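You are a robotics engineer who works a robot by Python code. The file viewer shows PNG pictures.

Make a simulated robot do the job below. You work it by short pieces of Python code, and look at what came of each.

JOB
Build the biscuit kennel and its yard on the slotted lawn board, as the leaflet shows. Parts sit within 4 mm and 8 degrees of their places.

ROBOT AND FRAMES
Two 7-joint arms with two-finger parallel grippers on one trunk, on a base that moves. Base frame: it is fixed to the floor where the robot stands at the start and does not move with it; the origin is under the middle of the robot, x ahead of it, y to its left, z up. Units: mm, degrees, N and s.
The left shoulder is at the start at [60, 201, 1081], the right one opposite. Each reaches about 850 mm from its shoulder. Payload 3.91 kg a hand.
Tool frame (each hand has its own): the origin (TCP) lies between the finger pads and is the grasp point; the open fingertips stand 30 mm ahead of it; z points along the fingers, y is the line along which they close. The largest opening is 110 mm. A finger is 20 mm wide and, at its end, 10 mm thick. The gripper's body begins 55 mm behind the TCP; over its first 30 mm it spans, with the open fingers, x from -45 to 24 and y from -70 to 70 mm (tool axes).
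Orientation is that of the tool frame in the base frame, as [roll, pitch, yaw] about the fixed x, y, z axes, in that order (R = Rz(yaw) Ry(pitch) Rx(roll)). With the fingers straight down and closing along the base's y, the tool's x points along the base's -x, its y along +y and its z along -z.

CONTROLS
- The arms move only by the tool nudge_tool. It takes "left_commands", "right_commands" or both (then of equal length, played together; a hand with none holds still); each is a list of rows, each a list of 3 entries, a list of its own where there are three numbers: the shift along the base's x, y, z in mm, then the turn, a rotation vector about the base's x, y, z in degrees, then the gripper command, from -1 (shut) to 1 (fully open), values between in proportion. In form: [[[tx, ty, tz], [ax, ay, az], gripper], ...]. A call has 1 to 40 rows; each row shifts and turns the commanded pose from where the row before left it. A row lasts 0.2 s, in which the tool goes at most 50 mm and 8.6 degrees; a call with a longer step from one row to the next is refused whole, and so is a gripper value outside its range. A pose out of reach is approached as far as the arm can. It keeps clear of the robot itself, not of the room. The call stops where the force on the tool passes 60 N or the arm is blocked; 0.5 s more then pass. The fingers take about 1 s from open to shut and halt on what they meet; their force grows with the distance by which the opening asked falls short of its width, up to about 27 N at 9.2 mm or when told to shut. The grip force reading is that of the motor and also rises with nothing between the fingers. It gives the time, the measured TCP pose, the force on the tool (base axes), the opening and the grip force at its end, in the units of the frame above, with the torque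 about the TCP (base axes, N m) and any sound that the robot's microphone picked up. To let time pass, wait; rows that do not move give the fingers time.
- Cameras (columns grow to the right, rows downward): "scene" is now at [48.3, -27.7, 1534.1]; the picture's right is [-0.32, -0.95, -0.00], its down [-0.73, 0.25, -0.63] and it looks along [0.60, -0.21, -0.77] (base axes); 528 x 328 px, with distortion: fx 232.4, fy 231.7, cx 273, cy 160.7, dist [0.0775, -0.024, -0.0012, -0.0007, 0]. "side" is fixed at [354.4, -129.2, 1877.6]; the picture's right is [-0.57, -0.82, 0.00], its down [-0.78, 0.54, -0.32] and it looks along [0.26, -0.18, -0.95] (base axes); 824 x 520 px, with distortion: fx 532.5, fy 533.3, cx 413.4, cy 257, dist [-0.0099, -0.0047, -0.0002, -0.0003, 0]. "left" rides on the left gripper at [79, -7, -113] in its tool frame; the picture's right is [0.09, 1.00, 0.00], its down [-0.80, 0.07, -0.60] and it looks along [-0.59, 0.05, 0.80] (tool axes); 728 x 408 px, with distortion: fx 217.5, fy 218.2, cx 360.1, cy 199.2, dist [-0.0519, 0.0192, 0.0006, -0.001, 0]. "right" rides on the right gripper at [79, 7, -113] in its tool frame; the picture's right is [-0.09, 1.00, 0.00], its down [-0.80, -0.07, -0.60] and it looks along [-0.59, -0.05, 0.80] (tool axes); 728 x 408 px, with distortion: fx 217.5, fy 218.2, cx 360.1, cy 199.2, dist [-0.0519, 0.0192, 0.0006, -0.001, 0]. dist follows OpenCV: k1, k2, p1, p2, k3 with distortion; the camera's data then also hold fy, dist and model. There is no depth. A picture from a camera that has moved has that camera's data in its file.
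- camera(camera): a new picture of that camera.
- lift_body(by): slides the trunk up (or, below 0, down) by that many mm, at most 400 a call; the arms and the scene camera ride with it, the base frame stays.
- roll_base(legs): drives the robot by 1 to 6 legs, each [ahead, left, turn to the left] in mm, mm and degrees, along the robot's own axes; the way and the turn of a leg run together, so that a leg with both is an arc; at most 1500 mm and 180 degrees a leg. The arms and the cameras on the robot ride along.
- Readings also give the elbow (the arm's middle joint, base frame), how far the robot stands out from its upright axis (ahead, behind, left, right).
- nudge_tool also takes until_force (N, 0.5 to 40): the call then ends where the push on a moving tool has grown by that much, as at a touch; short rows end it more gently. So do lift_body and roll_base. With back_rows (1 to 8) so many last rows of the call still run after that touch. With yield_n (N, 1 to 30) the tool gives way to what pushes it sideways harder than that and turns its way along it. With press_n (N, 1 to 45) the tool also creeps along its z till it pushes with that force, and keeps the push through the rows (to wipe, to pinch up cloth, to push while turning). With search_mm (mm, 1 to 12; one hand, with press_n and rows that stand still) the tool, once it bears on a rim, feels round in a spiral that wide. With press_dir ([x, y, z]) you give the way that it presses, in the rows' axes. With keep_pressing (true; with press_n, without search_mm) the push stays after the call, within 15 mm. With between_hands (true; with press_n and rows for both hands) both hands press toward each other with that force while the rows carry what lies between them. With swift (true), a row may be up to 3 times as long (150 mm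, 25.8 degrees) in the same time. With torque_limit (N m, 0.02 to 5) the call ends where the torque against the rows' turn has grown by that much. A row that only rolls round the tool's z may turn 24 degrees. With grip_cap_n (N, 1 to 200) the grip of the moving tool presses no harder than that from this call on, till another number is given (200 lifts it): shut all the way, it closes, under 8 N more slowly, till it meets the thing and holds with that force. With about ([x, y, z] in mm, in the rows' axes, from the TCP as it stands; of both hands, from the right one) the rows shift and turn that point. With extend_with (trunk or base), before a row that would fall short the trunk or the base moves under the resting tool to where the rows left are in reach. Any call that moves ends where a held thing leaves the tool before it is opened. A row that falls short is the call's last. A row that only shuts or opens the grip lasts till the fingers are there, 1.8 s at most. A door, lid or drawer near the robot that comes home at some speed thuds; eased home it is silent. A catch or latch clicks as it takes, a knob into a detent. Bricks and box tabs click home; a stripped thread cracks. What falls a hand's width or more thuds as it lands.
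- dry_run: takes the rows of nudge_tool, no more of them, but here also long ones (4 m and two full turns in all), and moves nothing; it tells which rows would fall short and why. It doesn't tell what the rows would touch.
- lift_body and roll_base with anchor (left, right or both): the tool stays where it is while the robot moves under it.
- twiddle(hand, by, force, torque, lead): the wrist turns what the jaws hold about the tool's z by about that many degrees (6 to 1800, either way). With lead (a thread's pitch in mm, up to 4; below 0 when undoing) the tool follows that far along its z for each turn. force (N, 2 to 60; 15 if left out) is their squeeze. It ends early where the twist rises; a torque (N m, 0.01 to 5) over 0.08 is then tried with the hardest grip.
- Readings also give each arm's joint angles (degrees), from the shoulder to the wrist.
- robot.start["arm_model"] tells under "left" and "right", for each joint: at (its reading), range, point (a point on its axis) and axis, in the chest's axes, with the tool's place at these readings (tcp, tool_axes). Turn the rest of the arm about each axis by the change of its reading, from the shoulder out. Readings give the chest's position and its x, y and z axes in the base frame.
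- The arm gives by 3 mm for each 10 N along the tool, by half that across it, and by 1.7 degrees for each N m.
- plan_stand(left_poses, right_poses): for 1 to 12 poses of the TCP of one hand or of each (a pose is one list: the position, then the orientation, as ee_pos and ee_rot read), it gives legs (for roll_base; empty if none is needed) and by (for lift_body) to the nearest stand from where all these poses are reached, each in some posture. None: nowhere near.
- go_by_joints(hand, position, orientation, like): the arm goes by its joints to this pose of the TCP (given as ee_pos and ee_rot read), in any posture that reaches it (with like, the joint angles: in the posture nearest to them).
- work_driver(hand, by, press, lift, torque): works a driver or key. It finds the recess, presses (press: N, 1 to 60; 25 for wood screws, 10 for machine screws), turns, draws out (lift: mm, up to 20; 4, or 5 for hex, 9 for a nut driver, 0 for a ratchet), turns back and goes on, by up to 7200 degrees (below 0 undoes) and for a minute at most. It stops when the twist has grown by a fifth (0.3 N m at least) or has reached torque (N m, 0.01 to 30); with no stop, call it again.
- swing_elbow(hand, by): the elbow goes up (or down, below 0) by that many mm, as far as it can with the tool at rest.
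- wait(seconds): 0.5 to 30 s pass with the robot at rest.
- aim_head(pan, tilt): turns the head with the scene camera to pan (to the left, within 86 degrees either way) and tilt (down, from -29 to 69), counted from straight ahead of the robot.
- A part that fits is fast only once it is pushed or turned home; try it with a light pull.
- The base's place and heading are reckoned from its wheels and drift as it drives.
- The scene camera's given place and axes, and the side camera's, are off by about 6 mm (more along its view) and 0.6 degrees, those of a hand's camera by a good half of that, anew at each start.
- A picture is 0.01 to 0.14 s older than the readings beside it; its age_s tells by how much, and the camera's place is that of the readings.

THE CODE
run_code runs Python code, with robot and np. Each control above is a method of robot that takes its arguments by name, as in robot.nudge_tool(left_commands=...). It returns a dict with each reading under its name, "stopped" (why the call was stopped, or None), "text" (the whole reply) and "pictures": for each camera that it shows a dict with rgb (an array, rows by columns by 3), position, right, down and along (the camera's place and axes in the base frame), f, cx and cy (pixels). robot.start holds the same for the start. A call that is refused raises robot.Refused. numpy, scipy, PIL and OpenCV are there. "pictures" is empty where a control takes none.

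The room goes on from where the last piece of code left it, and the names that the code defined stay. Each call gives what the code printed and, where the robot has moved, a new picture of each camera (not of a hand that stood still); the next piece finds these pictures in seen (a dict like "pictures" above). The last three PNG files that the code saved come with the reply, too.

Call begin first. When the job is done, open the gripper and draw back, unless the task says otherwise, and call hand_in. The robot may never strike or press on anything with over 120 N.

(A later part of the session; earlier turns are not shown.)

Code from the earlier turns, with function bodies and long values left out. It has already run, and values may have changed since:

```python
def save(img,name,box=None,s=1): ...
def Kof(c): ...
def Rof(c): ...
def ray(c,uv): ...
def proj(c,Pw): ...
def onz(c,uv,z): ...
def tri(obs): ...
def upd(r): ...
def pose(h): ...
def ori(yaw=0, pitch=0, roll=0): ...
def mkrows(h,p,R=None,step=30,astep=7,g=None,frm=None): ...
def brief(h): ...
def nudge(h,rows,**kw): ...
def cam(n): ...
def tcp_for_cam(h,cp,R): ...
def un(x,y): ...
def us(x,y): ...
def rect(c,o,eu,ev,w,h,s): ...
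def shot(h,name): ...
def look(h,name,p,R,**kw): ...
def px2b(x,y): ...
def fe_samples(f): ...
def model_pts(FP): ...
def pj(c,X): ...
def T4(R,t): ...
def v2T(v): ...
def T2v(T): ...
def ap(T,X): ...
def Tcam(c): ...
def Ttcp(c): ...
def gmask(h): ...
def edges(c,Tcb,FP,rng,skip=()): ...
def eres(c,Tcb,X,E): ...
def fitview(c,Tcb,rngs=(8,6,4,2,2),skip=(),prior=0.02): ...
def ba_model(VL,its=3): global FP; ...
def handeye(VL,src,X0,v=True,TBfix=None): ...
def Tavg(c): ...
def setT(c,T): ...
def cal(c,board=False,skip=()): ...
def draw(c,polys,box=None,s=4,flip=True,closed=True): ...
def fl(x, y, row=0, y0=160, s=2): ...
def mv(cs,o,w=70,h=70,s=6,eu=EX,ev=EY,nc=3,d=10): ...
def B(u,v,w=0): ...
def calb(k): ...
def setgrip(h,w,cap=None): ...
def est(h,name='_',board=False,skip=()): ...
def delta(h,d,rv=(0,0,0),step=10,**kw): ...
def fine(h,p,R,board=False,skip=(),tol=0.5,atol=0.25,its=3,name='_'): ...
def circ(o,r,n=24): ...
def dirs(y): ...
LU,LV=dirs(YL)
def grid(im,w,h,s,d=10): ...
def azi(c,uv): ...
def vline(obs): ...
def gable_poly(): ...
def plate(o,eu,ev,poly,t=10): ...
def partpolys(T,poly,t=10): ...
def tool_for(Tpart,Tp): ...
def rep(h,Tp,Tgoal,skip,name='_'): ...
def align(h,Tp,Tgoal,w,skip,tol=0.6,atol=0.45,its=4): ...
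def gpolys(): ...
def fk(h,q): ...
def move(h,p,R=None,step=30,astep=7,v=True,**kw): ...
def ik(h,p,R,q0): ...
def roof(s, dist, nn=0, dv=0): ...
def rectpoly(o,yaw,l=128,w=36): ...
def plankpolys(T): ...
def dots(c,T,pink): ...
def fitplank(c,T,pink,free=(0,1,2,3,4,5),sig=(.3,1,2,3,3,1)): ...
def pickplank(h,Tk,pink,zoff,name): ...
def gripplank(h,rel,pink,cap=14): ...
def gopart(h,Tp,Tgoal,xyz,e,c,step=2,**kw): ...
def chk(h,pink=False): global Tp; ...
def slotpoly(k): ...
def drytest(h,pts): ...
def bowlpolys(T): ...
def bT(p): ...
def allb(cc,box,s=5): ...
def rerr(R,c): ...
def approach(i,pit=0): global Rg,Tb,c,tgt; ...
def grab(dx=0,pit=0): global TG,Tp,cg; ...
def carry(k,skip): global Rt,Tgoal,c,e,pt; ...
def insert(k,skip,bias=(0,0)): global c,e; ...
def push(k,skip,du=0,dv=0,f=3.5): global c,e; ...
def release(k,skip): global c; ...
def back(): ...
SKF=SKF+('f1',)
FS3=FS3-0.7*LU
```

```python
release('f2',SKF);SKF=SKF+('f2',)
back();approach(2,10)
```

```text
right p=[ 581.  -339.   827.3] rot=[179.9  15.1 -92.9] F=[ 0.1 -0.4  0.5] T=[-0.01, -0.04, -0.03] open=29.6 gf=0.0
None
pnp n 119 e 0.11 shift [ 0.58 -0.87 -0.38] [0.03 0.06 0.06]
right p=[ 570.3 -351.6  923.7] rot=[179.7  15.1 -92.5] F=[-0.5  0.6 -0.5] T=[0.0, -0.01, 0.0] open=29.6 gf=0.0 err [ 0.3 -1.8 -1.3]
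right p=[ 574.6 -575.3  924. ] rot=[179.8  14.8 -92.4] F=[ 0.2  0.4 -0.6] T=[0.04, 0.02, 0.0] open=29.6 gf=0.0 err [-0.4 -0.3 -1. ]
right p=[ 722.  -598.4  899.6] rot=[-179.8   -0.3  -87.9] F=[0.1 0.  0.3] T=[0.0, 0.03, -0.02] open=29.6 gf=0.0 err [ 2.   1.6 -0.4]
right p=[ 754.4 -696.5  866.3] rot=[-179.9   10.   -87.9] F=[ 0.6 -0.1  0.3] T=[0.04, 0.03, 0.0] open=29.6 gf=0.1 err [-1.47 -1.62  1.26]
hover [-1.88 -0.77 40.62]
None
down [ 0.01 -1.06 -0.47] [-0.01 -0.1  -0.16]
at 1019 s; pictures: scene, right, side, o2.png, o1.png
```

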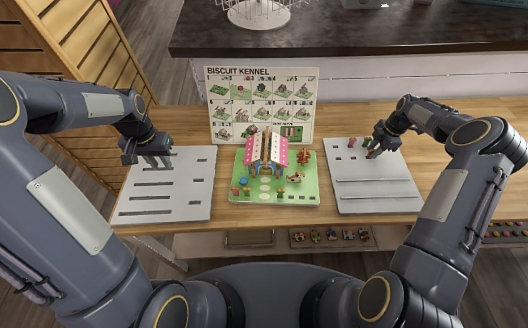

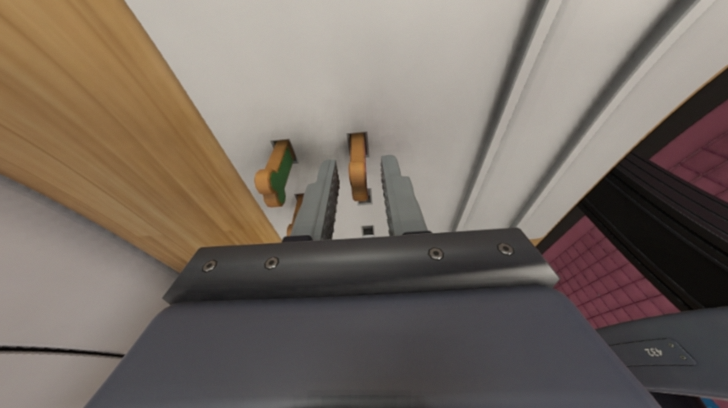

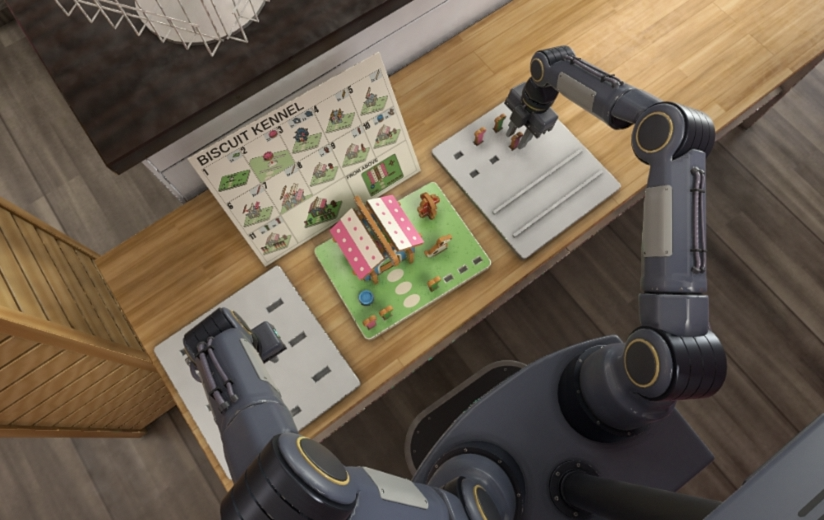

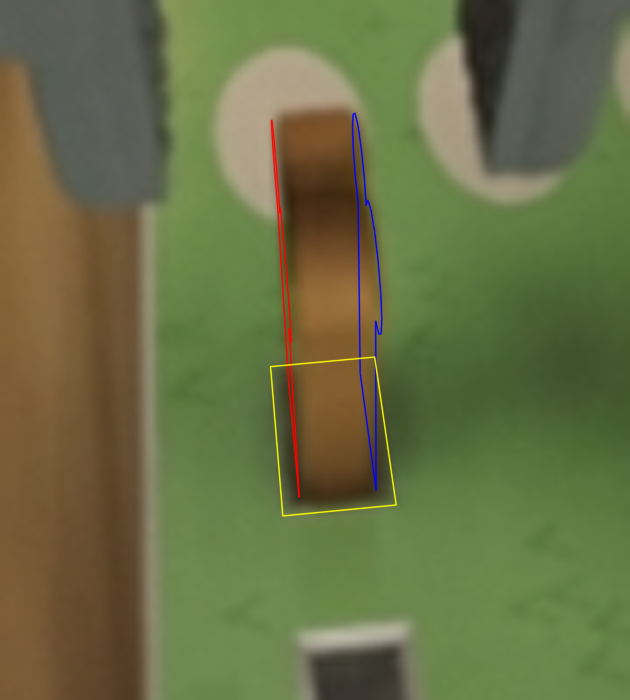

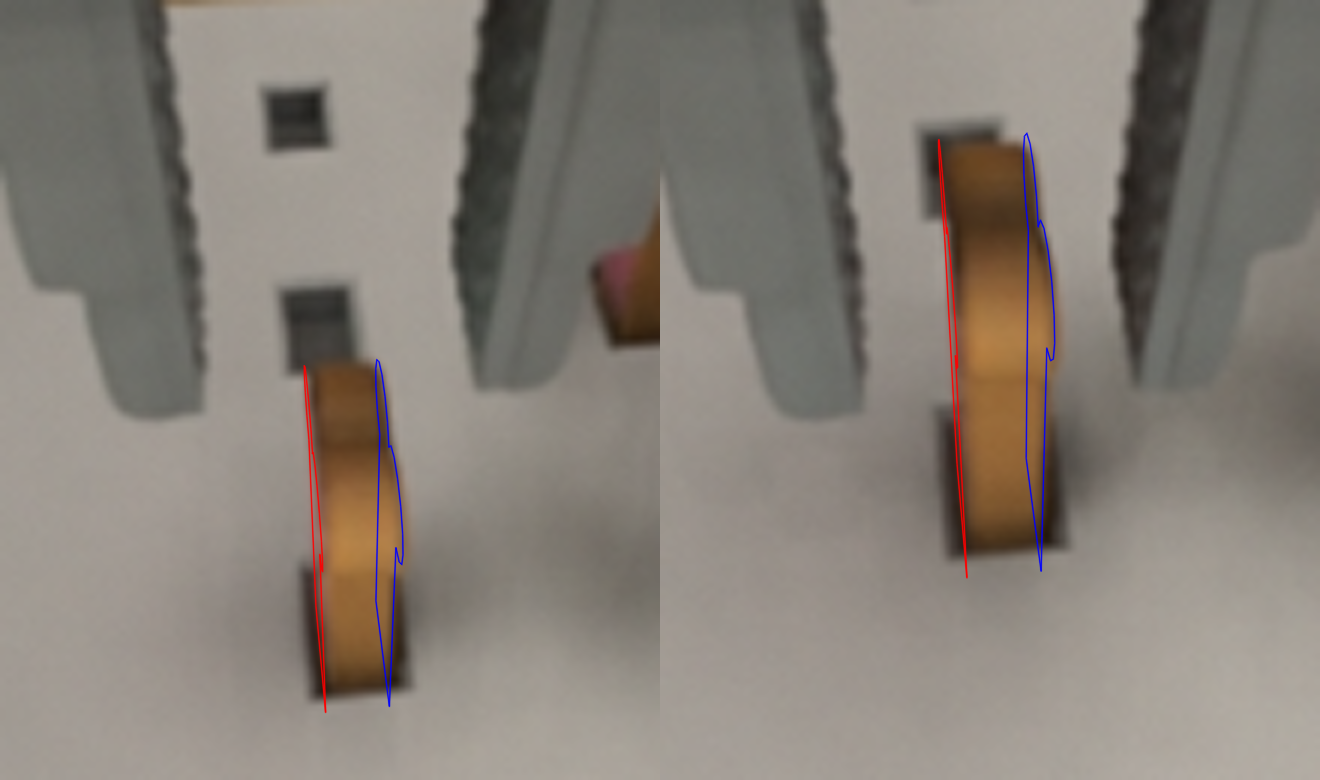

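```python
Tb=bT(FS3[2]+0.8*LU)
grab(0)
carry('f3',SKF)
insert('f3',SKF,(0.2,0))
```

```text
right p=[ 755.5 -694.1  825.5] rot=[179.8  10.  -87.9] F=[ 0.2  0.6 -0.1] T=[-0.03, 0.0, 0.01] open=9.5 gf=16.0
Tp raw [ 8.35 -1.08 57.5 ] right p=[ 755.5 -694.1  825.5] rot=[179.8  10.  -87.9] F=[-0.2 -0.1  0.6] T=[-0.01, -0.02, 0.0] open=9.5 gf=15.7
None right p=[ 755.7 -695.9  845.9] rot=[179.8  10.  -87.9] F=[-0.3  0.3 -0.4] T=[-0.02, 0.0, 0.01] open=9.5 gf=15.5
right p=[ 569.4 -692.9  931.3] rot=[-179.9   10.4  -92.4] F=[ 0.   0.2 -0.2] T=[0.03, 0.01, 0.01] open=9.5 gf=16.0 err [-0.6  2.4  1.3]
right p=[ 571.6 -378.1  925.1] rot=[-180.    10.3  -92.5] F=[0.6 0.2 0. ] T=[0.0, 0.03, 0.02] open=9.5 gf=15.5 err [ 1.6  -2.57  0.1 ]
right p=[ 577.8 -374.   872.2] rot=[180.    9.7 -92.4] F=[-0.7 -0.9  0.5] T=[-0.03, 0.0, 0.0] open=9.5 gf=15.7 err [-0.41  1.53  0.78]
pnp n 93 e 0.12 shift [-0.17 -0.52 -0.99] [ 0.01 -0.16  0.11]
part err (rot,uvw) [ 0.23 -0.24  0.25 -1.64 -0.81 42.16] right p=[ 577.7 -374.   872.7] rot=[-179.9    9.8  -92.4] F=[-0.3 -0.1  0.1] T=[0.0, 0.03, -0.02] open=9.5 gf=15.8
None
pnp n 71 e 0.14 shift [0.93 0.37 0.34] [ 0.05 -0.04  0.07]
part err (rot,uvw) [ 0.1  -0.27  0.2   0.41  0.16 15.63] right p=[ 577.2 -376.7  845. ] rot=[-179.9    9.8  -92.4] F=[-0.9  0.1 -0.6] T=[0.01, -0.04, 0.01] open=9.5 gf=15.4
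STOPPED: stopped in row 6 (right hand): the force on the tool changed by as much as was asked; the commanded pose now lies on the row's line, as far along as the tool got
stopped in row 6 (right hand): the force
pnp n 72 e 0.14 shift [-0.55  0.11  0.32] [-0.04 -0.05  0.08]
part err (rot,uvw) [ 0.11 -0.28  0.14  0.38  0.62  8.83] right p=[ 579.3 -376.6  838.5] rot=[-179.9    9.8  -92.5] F=[-0.2  0.  -0.2] T=[-0.02, 0.0, 0.0] open=9.5 gf=16.0
at 1037 s; pictures: scene, right, side, o1.png
```

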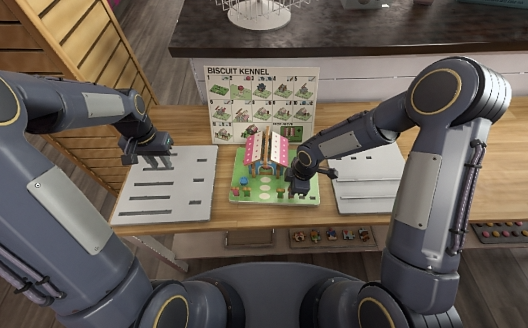

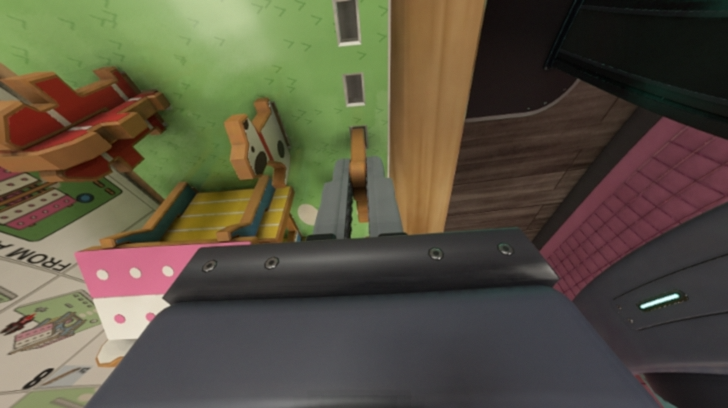

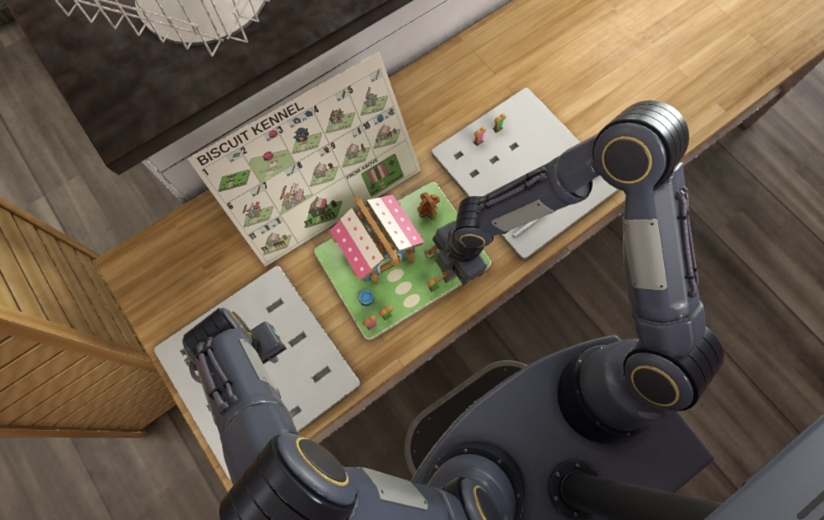

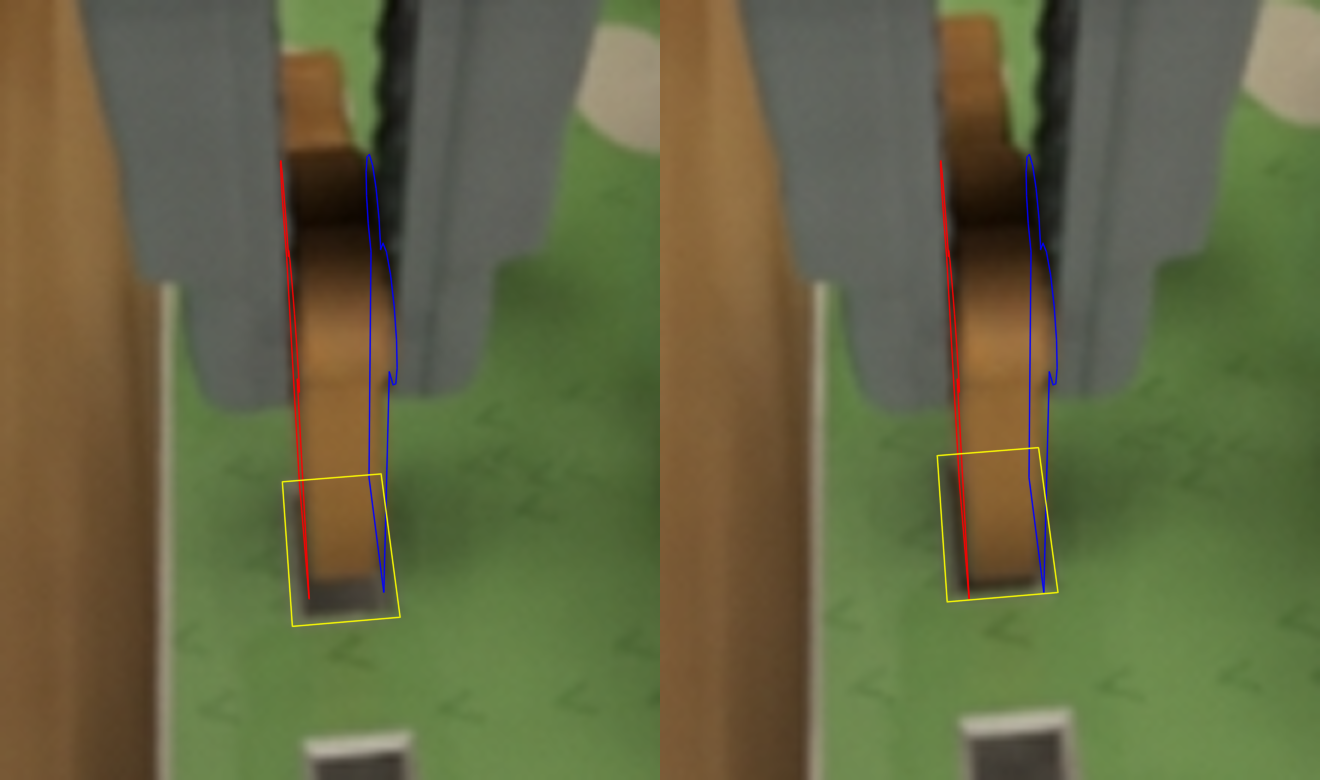

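```python
push('f3',SKF,0.9,-0.2)
```

```text
STOPPED: stopped in row 8 (right hand): the force on the tool changed by as much as was asked; the commanded pose now lies on the row's line, as far along as the tool got
stopped in row 8 (right hand): the force
pnp n 72 e 0.13 shift [-0.14 -0.46 -0.3 ] [-0.16 -0.04  0.04]
part err (rot,uvw) [ 0.13 -0.41  0.15  1.03  0.28  0.55] right p=[ 578.2 -376.9  830.2] rot=[-179.9    9.8  -92.4] F=[-0.2  0.6 -0.9] T=[0.0, 0.02, 0.0] open=9.5 gf=15.9
at 1040 s; pictures: scene, right, side, o1.png
```

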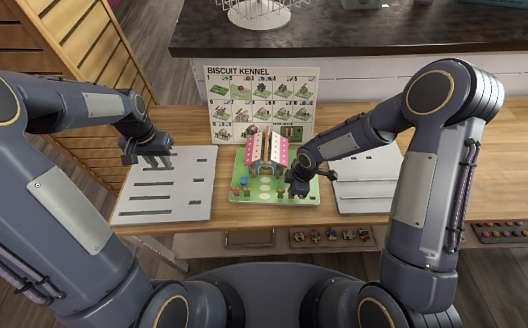

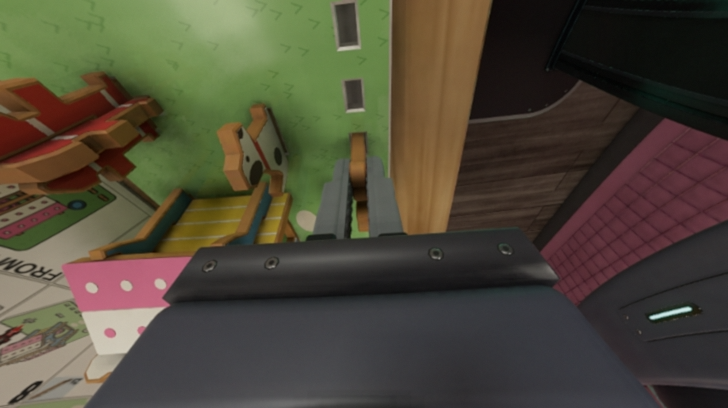

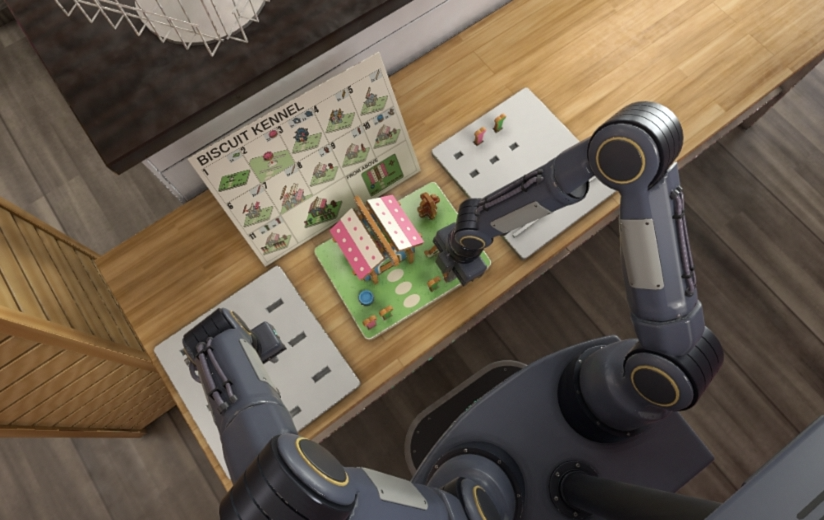

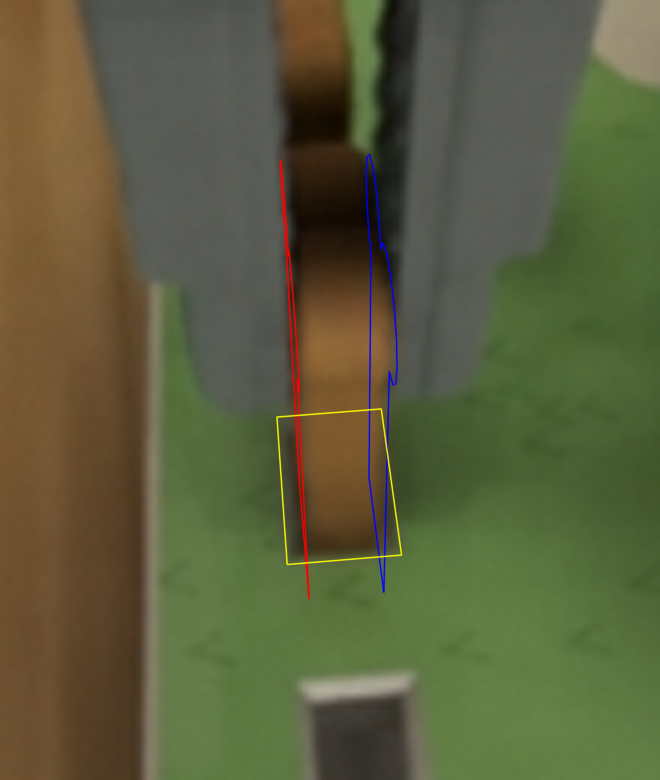

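```python
release('f3',SKF);SKF=SKF+('f3',)
back();approach(5,10)
```

```text
right p=[ 578.2 -376.5  829.6] rot=[180.    9.7 -92.4] F=[0.  0.6 0. ] T=[0.01, -0.03, -0.05] open=29.8 gf=0.0
None
pnp n 95 e 0.12 shift [ 0.22 -0.09  0.86] [ 0.02 -0.04  0.1 ]
right p=[ 568.8 -383.5  925.9] rot=[179.9  10.3 -92.4] F=[-0.2  0.9  0.1] T=[0.01, 0.03, -0.01] open=29.8 gf=0.1 err [-1.2  1.   0.9]
right p=[ 574.4 -574.8  923.6] rot=[179.9  10.5 -92.9] F=[ 0.  -0.1 -0.4] T=[0.03, -0.01, 0.0] open=29.8 gf=0.1 err [-0.6  0.2 -1.4]
right p=[ 719.  -601.   899.7] rot=[-179.9   -0.3  -87.8] F=[-1.2 -0.1 -0.1] T=[0.02, -0.04, 0.01] open=29.8 gf=0.1 err [-1.  -1.  -0.3]
right p=[ 818.  -691.7  867.1] rot=[-180.    10.2  -87.7] F=[0.6 0.  1. ] T=[-0.05, 0.0, 0.01] open=29.8 gf=0.0 err [2.13 0.18 2.06]
hover [ 2.01  0.28 41.36]
None
down [ 1.55  1.42 -1.85] [ 0.1  -0.13  0.1 ]
at 1054 s; pictures: scene, right, side, o2.png, o1.png
```

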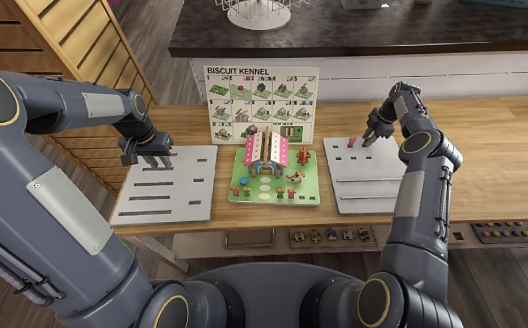

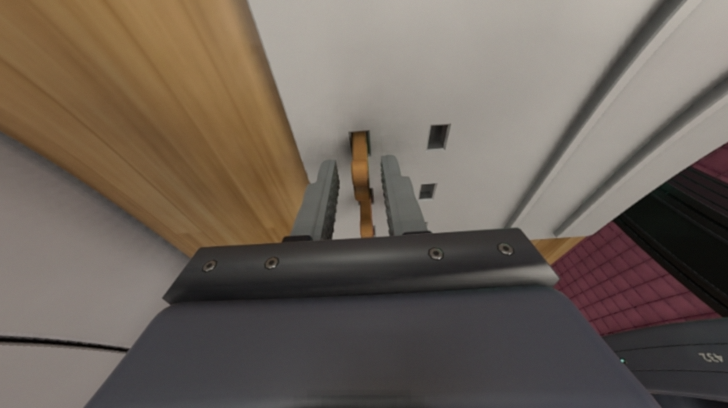

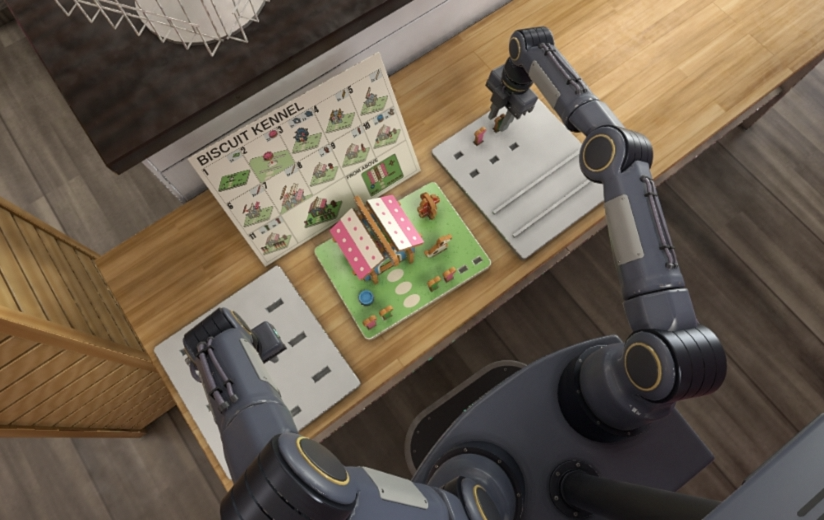

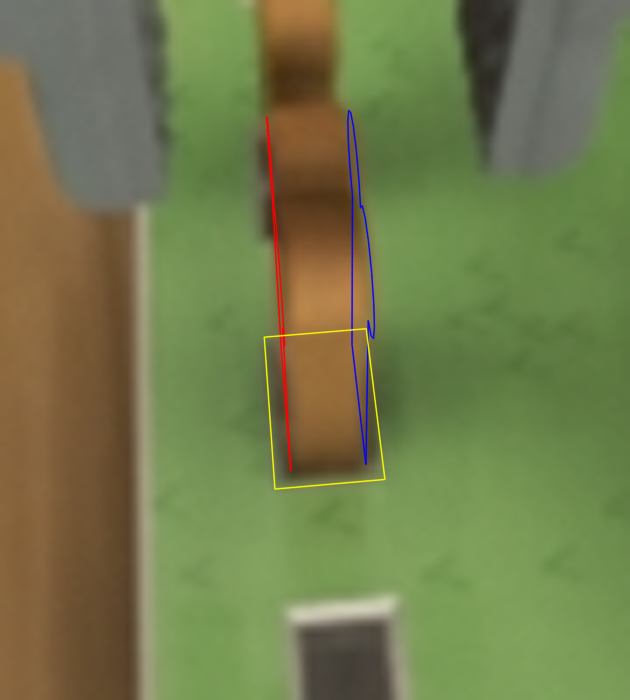

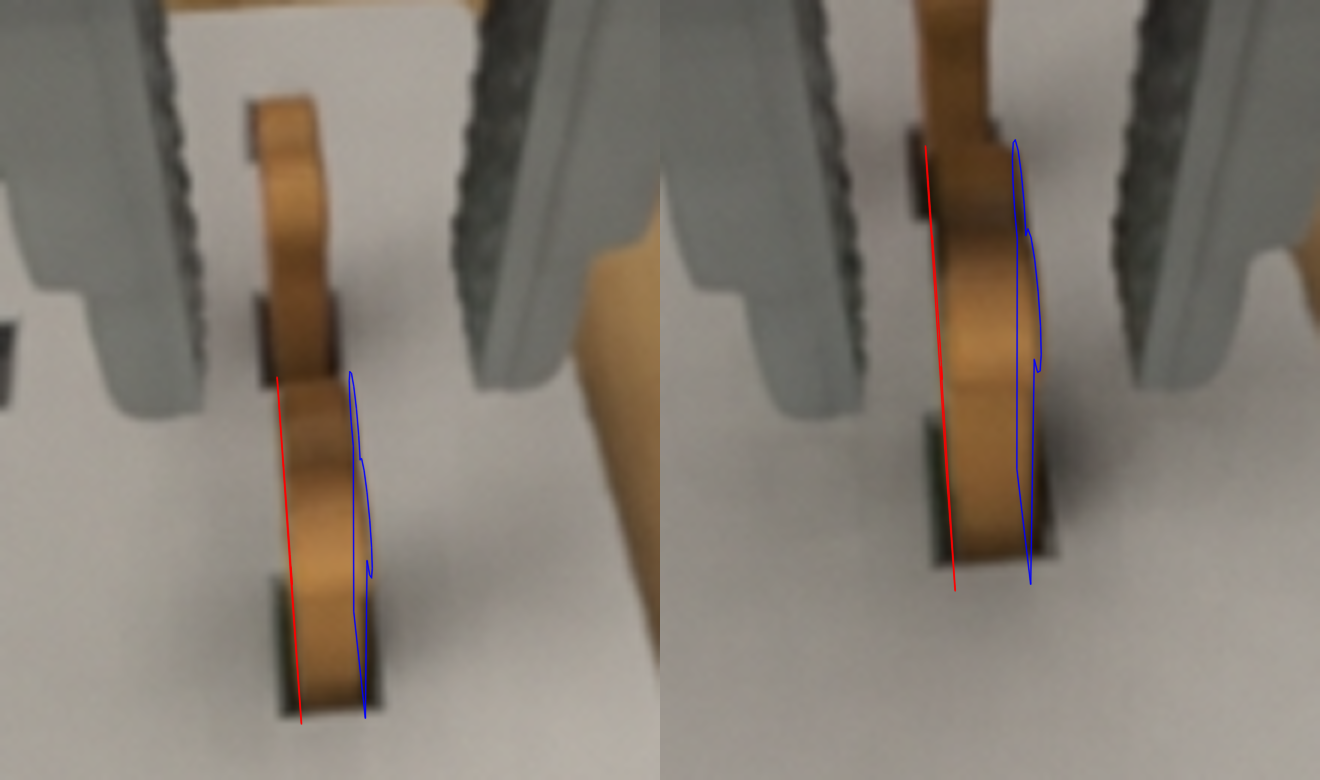

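```python
Tb=bT(FS3[5]+0.3*LU)
grab(-0.7)
carry('f4',SKF)
insert('f4',SKF,(0.4,0))
```

```text
right p=[ 816.  -691.2  821.7] rot=[179.7  10.1 -87.8] F=[-0.2  0.4  0.1] T=[-0.01, -0.02, -0.01] open=9.7 gf=15.6
Tp raw [ 8.01  0.12 54.22] right p=[ 816.  -691.1  821.7] rot=[179.7  10.1 -87.8] F=[ 0.6  0.3 -0.1] T=[0.0, 0.02, 0.02] open=9.7 gf=15.5
None right p=[ 817.5 -691.7  843. ] rot=[179.7  10.2 -87.8] F=[0.  0.7 0.2] T=[0.0, -0.01, -0.01] open=9.7 gf=15.6
right p=[ 572.2 -692.2  929.3] rot=[-180.    10.2  -92.7] F=[0.8 0.1 0.1] T=[-0.02, 0.03, -0.02] open=9.7 gf=15.7 err [ 2.2 -0.6 -0.7]
right p=[ 569.7 -411.2  926. ] rot=[-179.9   10.1  -92.7] F=[-0.2  0.  -1. ] T=[0.01, -0.03, 0.02] open=9.7 gf=15.6 err [-0.3   2.02  1.  ]
right p=[ 574.8 -414.2  867.2] rot=[180.   10.  -92.6] F=[ 0.1 -0.4 -1.4] T=[0.02, 0.04, 0.03] open=9.7 gf=15.5 err [-1.72 -0.98 -0.94]
pnp n 67 e 0.17 shift [ 0.15 -0.17  0.57] [-0.16 -0.11 -0.03]
part err (rot,uvw) [ 0.25 -0.27 -0.08  0.92 -1.31 42.2 ] right p=[ 574.8 -414.2  867.5] rot=[-179.9    9.9  -92.5] F=[ 0.5 -0.4 -0.4] T=[-0.01, 0.01, -0.04] open=9.7 gf=15.5
None
pnp n 39 e 0.13 shift [ 0.57 -0.67  1.1 ] [-0.05 -0.02 -0.06]
part err (rot,uvw) [ 0.13 -0.22 -0.06  1.45  0.17 16.15] right p=[ 575.6 -414.1  841.2] rot=[-179.9    9.9  -92.5] F=[-0.4  0.  -0.9] T=[0.02, -0.01, 0.01] open=9.7 gf=15.7
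pnp n 40 e 0.14 shift [ 0.58 -0.56  1.17] [-0.1  -0.02  0.02]
part err (rot,uvw) [ 0.13 -0.27 -0.03  1.2   0.02 16.62] right p=[ 575.5 -413.9  841.6] rot=[-179.9    9.9  -92.6] F=[ 0.8 -0.9 -0.3] T=[-0.01, 0.03, -0.04] open=9.7 gf=15.2
STOPPED: stopped in row 7 (right hand): the force on the tool changed by as much as was asked; the commanded pose now lies on the row's line, as far along as the tool got
stopped in row 7 (right hand): the force
pnp n 38 e 0.15 shift [ 0.43 -0.59  0.4 ] [-0.01  0.1   0.06]
part err (rot,uvw) [ 0.06  0.04 -0.1   0.9  -0.4  10.43] right p=[ 576.2 -414.2  836.6] rot=[-179.9   10.2  -92.7] F=[-0.2  2.7  0.3] T=[0.1, -0.02, -0.05] open=9.7 gf=15.7
at 1073 s; pictures: scene, right, side, o1.png
```

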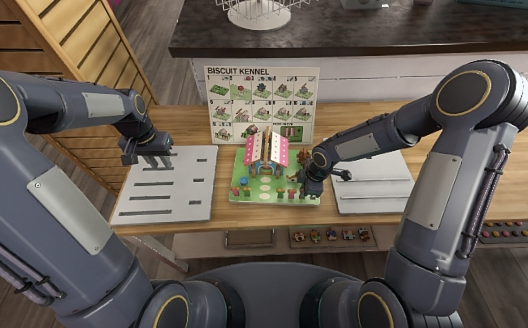

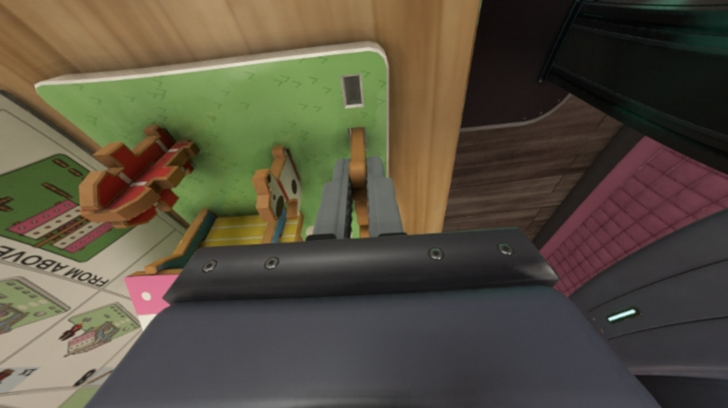

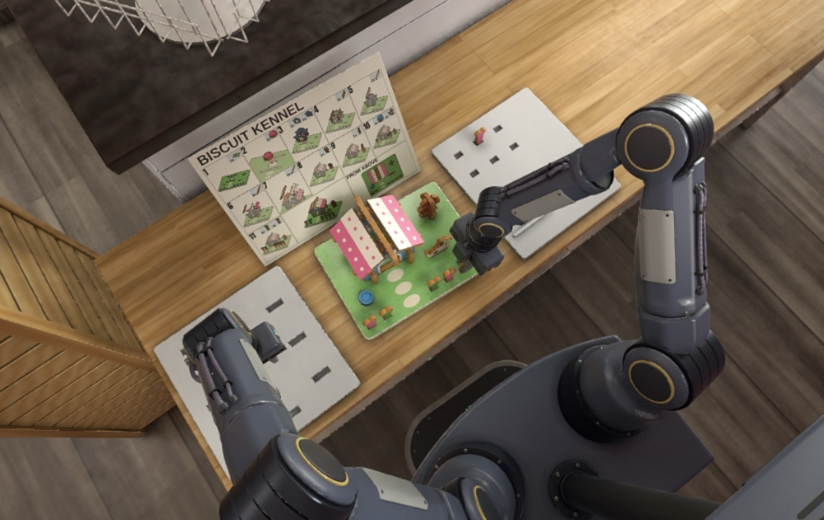

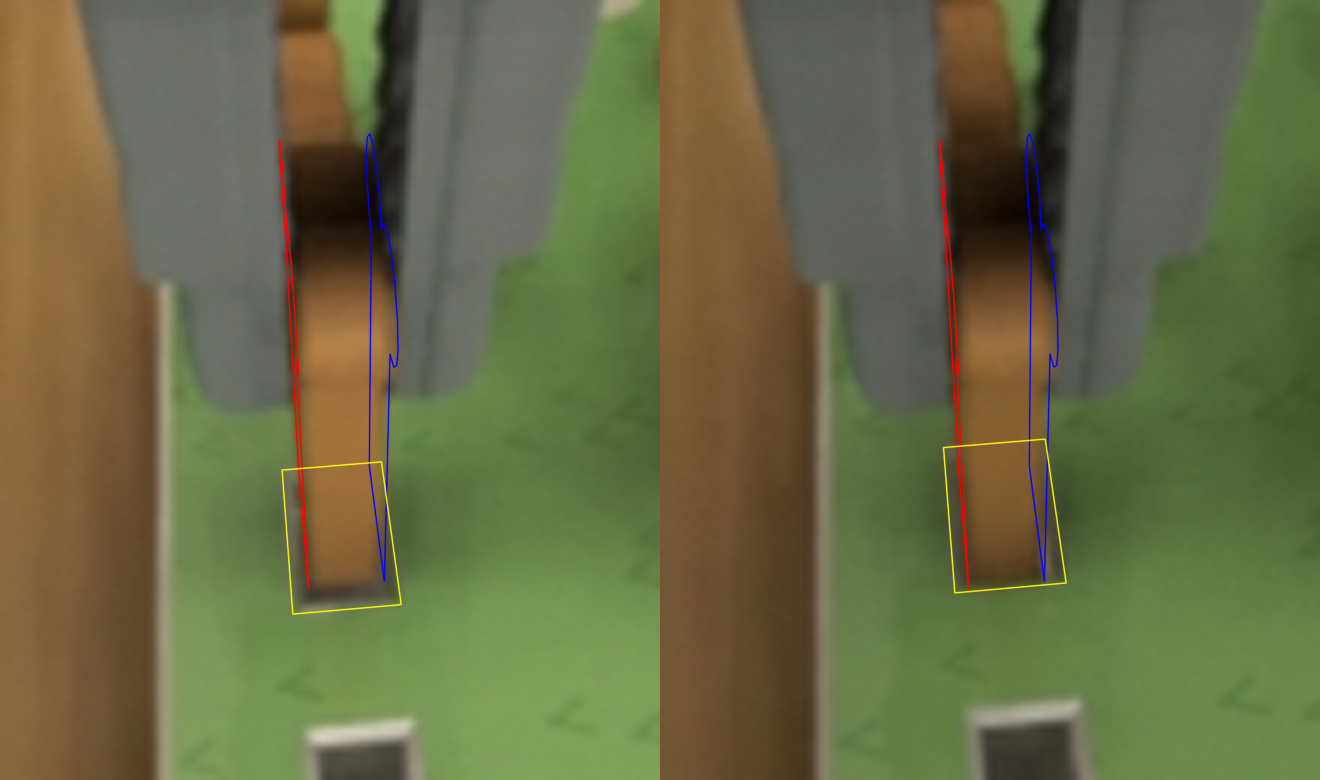

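```python
push('f4',SKF,-1.3,0.2)
```

```text
STOPPED: stopped in row 9 (right hand): the force on the tool changed by as much as was asked; the commanded pose now lies on the row's line, as far along as the tool got
stopped in row 9 (right hand): the force
pnp n 22 e 0.09 shift [-0.2  -0.76  0.66] [-0.05  0.    0.04]
part err (rot,uvw) [ 0.18 -0.15 -0.07 -0.69 -0.45  1.5 ] right p=[ 576.2 -412.4  827.2] rot=[-179.9   10.   -92.6] F=[ 1.1  0.1 -0.6] T=[-0.02, -0.02, -0.01] open=9.7 gf=15.2
at 1077 s; pictures: scene, right, side, o1.png
```

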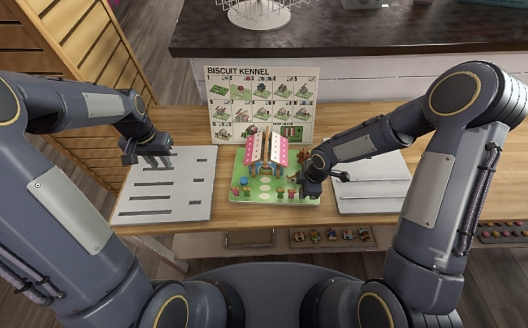

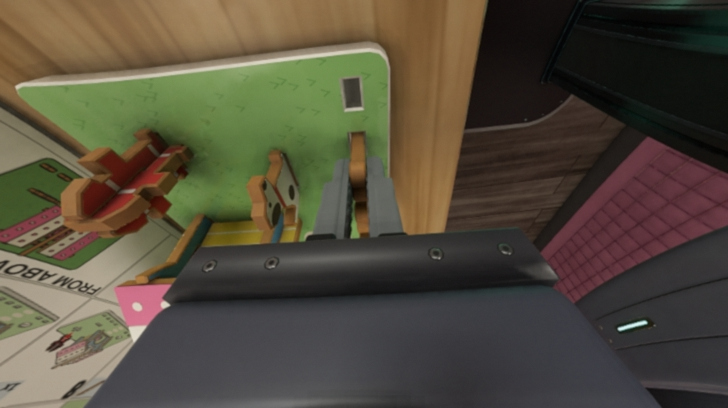

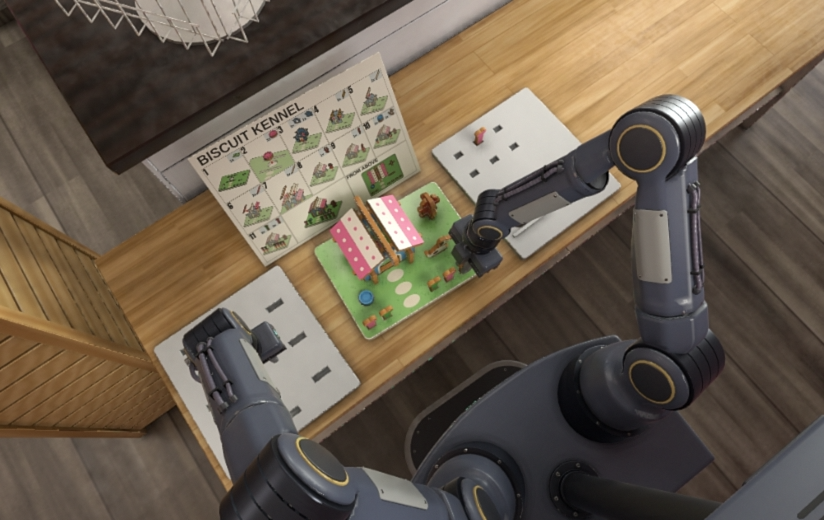

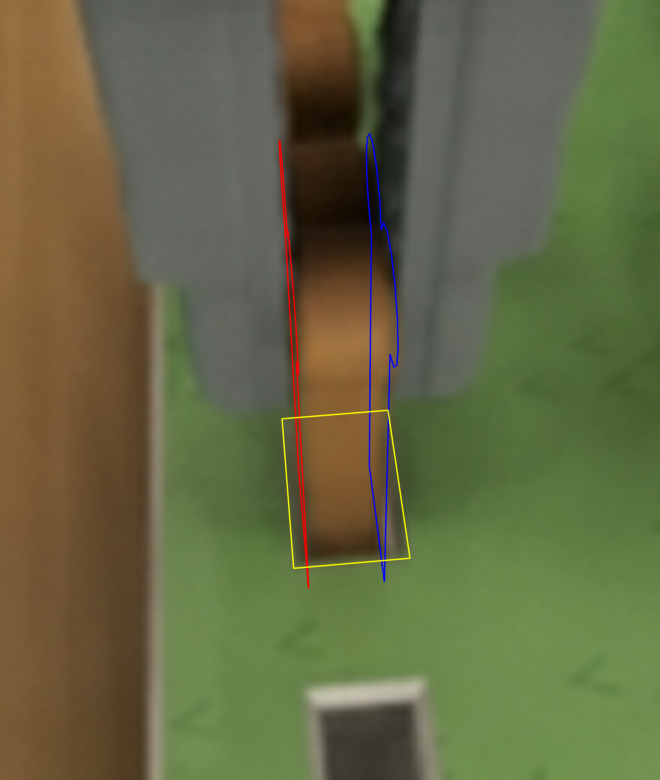

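```python
release('f4',SKF);SKF=SKF+('f4',)
back();approach(4,10)
```

```text
right p=[ 576.5 -413.1  826.2] rot=[-179.9   10.   -92.2] F=[-0.8  0.5 -0.1] T=[0.02, -0.01, 0.01] open=29.7 gf=0.2
None
pnp n 64 e 0.1 shift [ 0.66 -0.34  0.29] [-0.12 -0.03  0.1 ]
right p=[ 572.  -419.8  922.3] rot=[-180.    10.   -92.6] F=[-0.2 -0.6  0. ] T=[-0.02, 0.01, -0.05] open=29.7 gf=0.0 err [ 2.   0.9 -2.7]
right p=[ 574.3 -575.1  927. ] rot=[-180.    10.3  -92.8] F=[ 0.4 -0.1 -0.1] T=[0.01, 0.0, -0.01] open=29.7 gf=0.1 err [-0.7 -0.1  2. ]
right p=[ 719.7 -599.6  901.1] rot=[-179.9    0.2  -87.8] F=[-0.2  0.  -0.2] T=[-0.04, 0.03, -0.02] open=29.7 gf=0.1 err [-0.3  0.4  1.1]
right p=[ 814.9 -630.8  864.4] rot=[179.8  10.  -87.8] F=[0.1 0.  0. ] T=[0.0, -0.02, 0.04] open=29.7 gf=0.0 err [ 1.53  1.08 -0.64]
hover [ 0.52  1.09 38.81]
None
down [-0.2  -1.26 -0.12] [-0.1  -0.22  0.  ]
at 1090 s; pictures: scene, right, side, o2.png, o1.png
```

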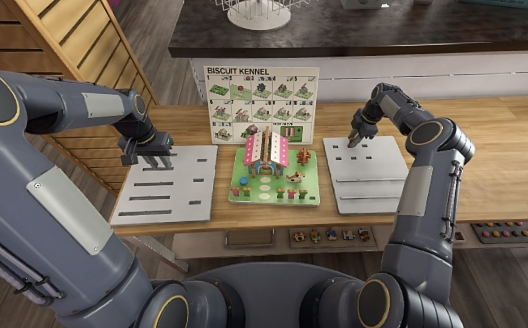

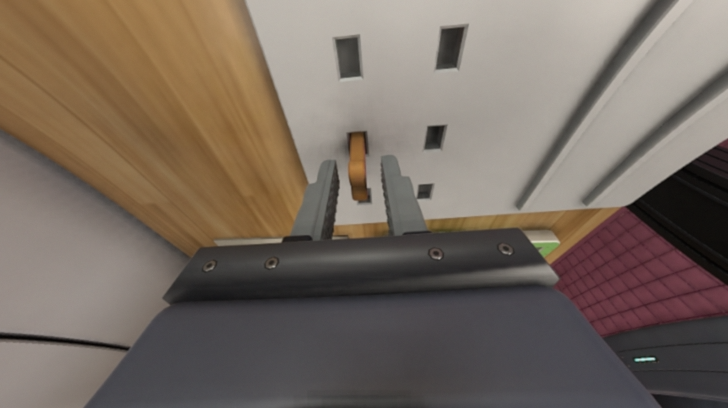

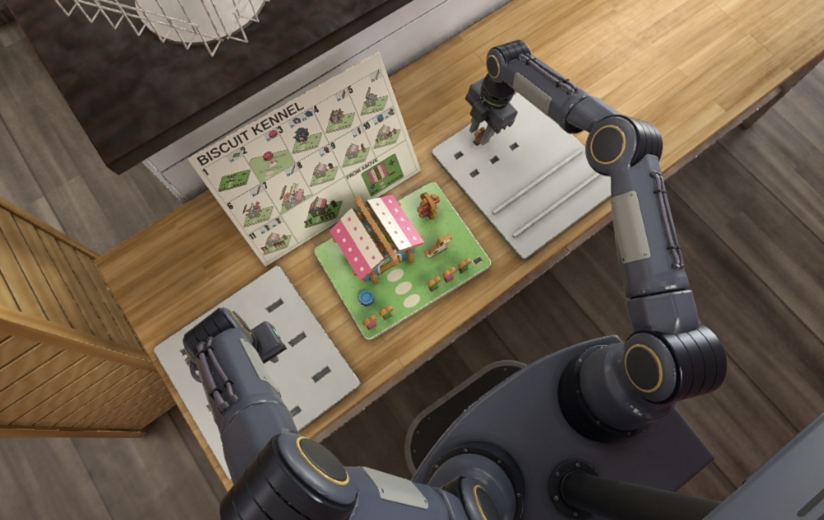

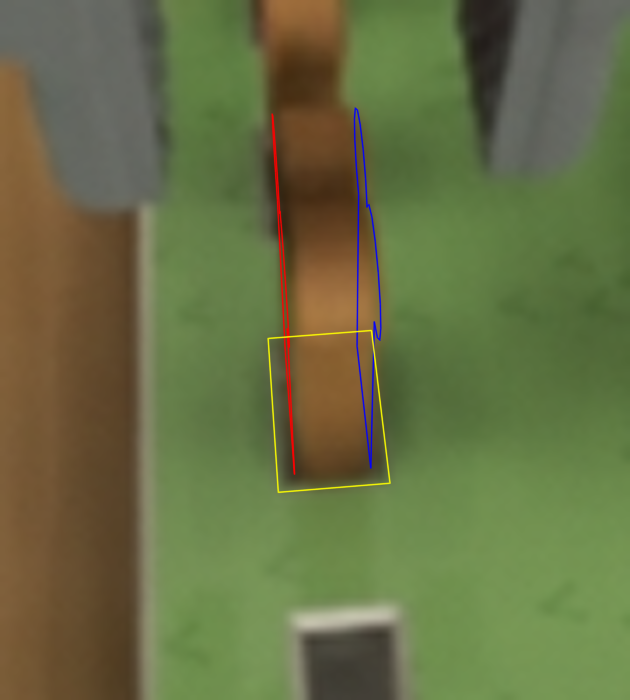

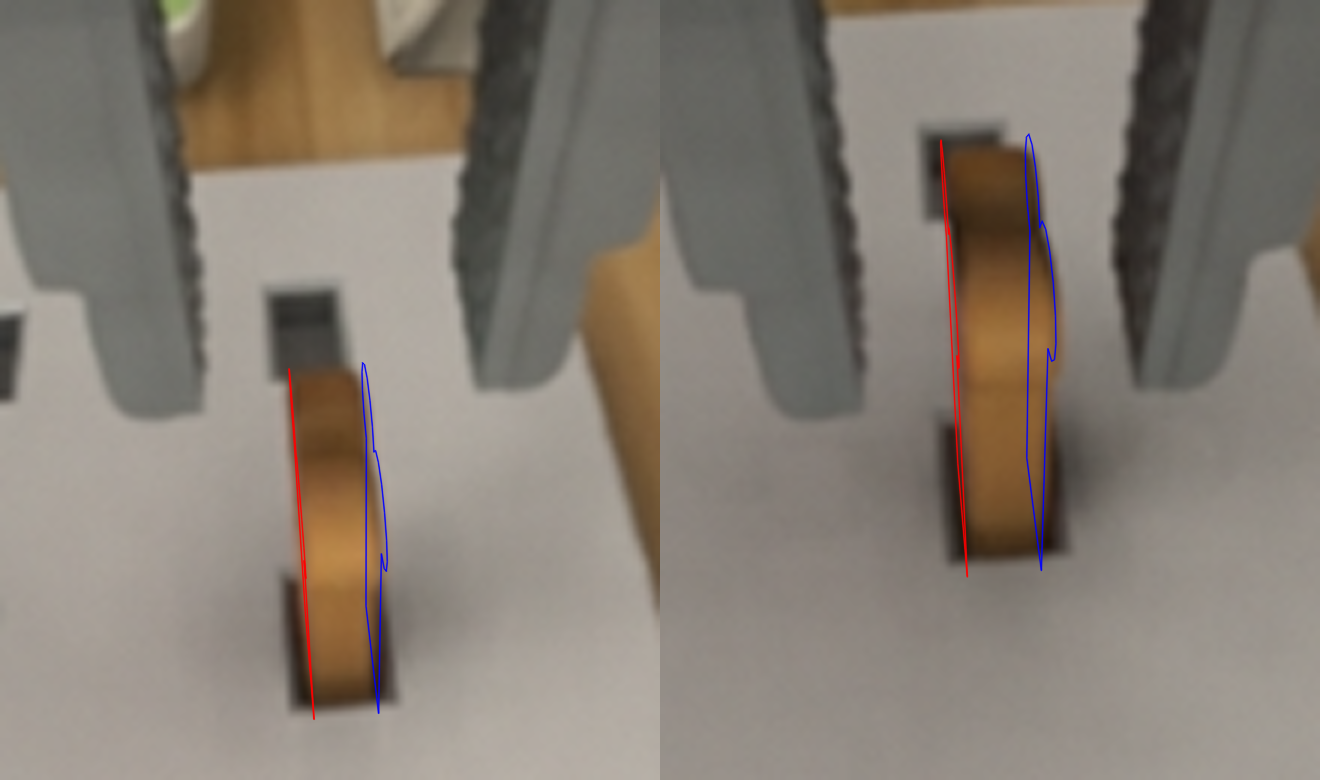

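```python
Tb=bT(FS3[4]+0.7*LU)
grab(0.3)
carry('f5',SKF)
```

```text
right p=[ 813.2 -633.7  824.1] rot=[179.9   9.9 -87.8] F=[0.3 0.1 0.5] T=[0.01, 0.0, -0.04] open=9.6 gf=15.9
Tp raw [ 6.01  0.11 56.42] right p=[ 813.3 -633.5  824.1] rot=[179.9   9.9 -87.7] F=[-0.4 -0.3  0.4] T=[0.01, -0.04, 0.0] open=9.6 gf=15.5
None right p=[ 813.  -633.1  845. ] rot=[180.    9.9 -87.8] F=[ 0.2 -0.7  0.3] T=[-0.03, -0.01, 0.0] open=9.6 gf=16.0
right p=[ 569.2 -634.5  931.1] rot=[-179.8   10.   -92.7] F=[-0.2 -0.3  0.5] T=[-0.02, 0.0, -0.02] open=9.6 gf=15.9 err [-0.8 -0.2  1.1]
right p=[ 572.  -452.5  923.8] rot=[-179.8    9.8  -92.5] F=[0.2 0.6 0.1] T=[0.01, -0.04, -0.02] open=9.6 gf=15.0 err [ 2.    0.77 -1.2 ]
right p=[ 573.9 -453.6  869.4] rot=[179.6  10.  -92.7] F=[-0.2 -0.8  0.3] T=[0.01, 0.04, -0.03] open=9.6 gf=15.6 err [-0.85 -0.33 -0.57]
pnp n 25 e 0.05 shift [-0.33 -0.72  1.77] [ 0.18 -0.01  0.02]
part err (rot,uvw) [-0.34  0.2  -0.    0.5  -1.08 43.04] right p=[ 573.8 -453.5  869.8] rot=[179.7   9.9 -92.7] F=[-0.2  0.2  0.6] T=[-0.01, -0.02, -0.03] open=9.6 gf=15.9
at 1103 s; pictures: scene, right, side, o1.png
```

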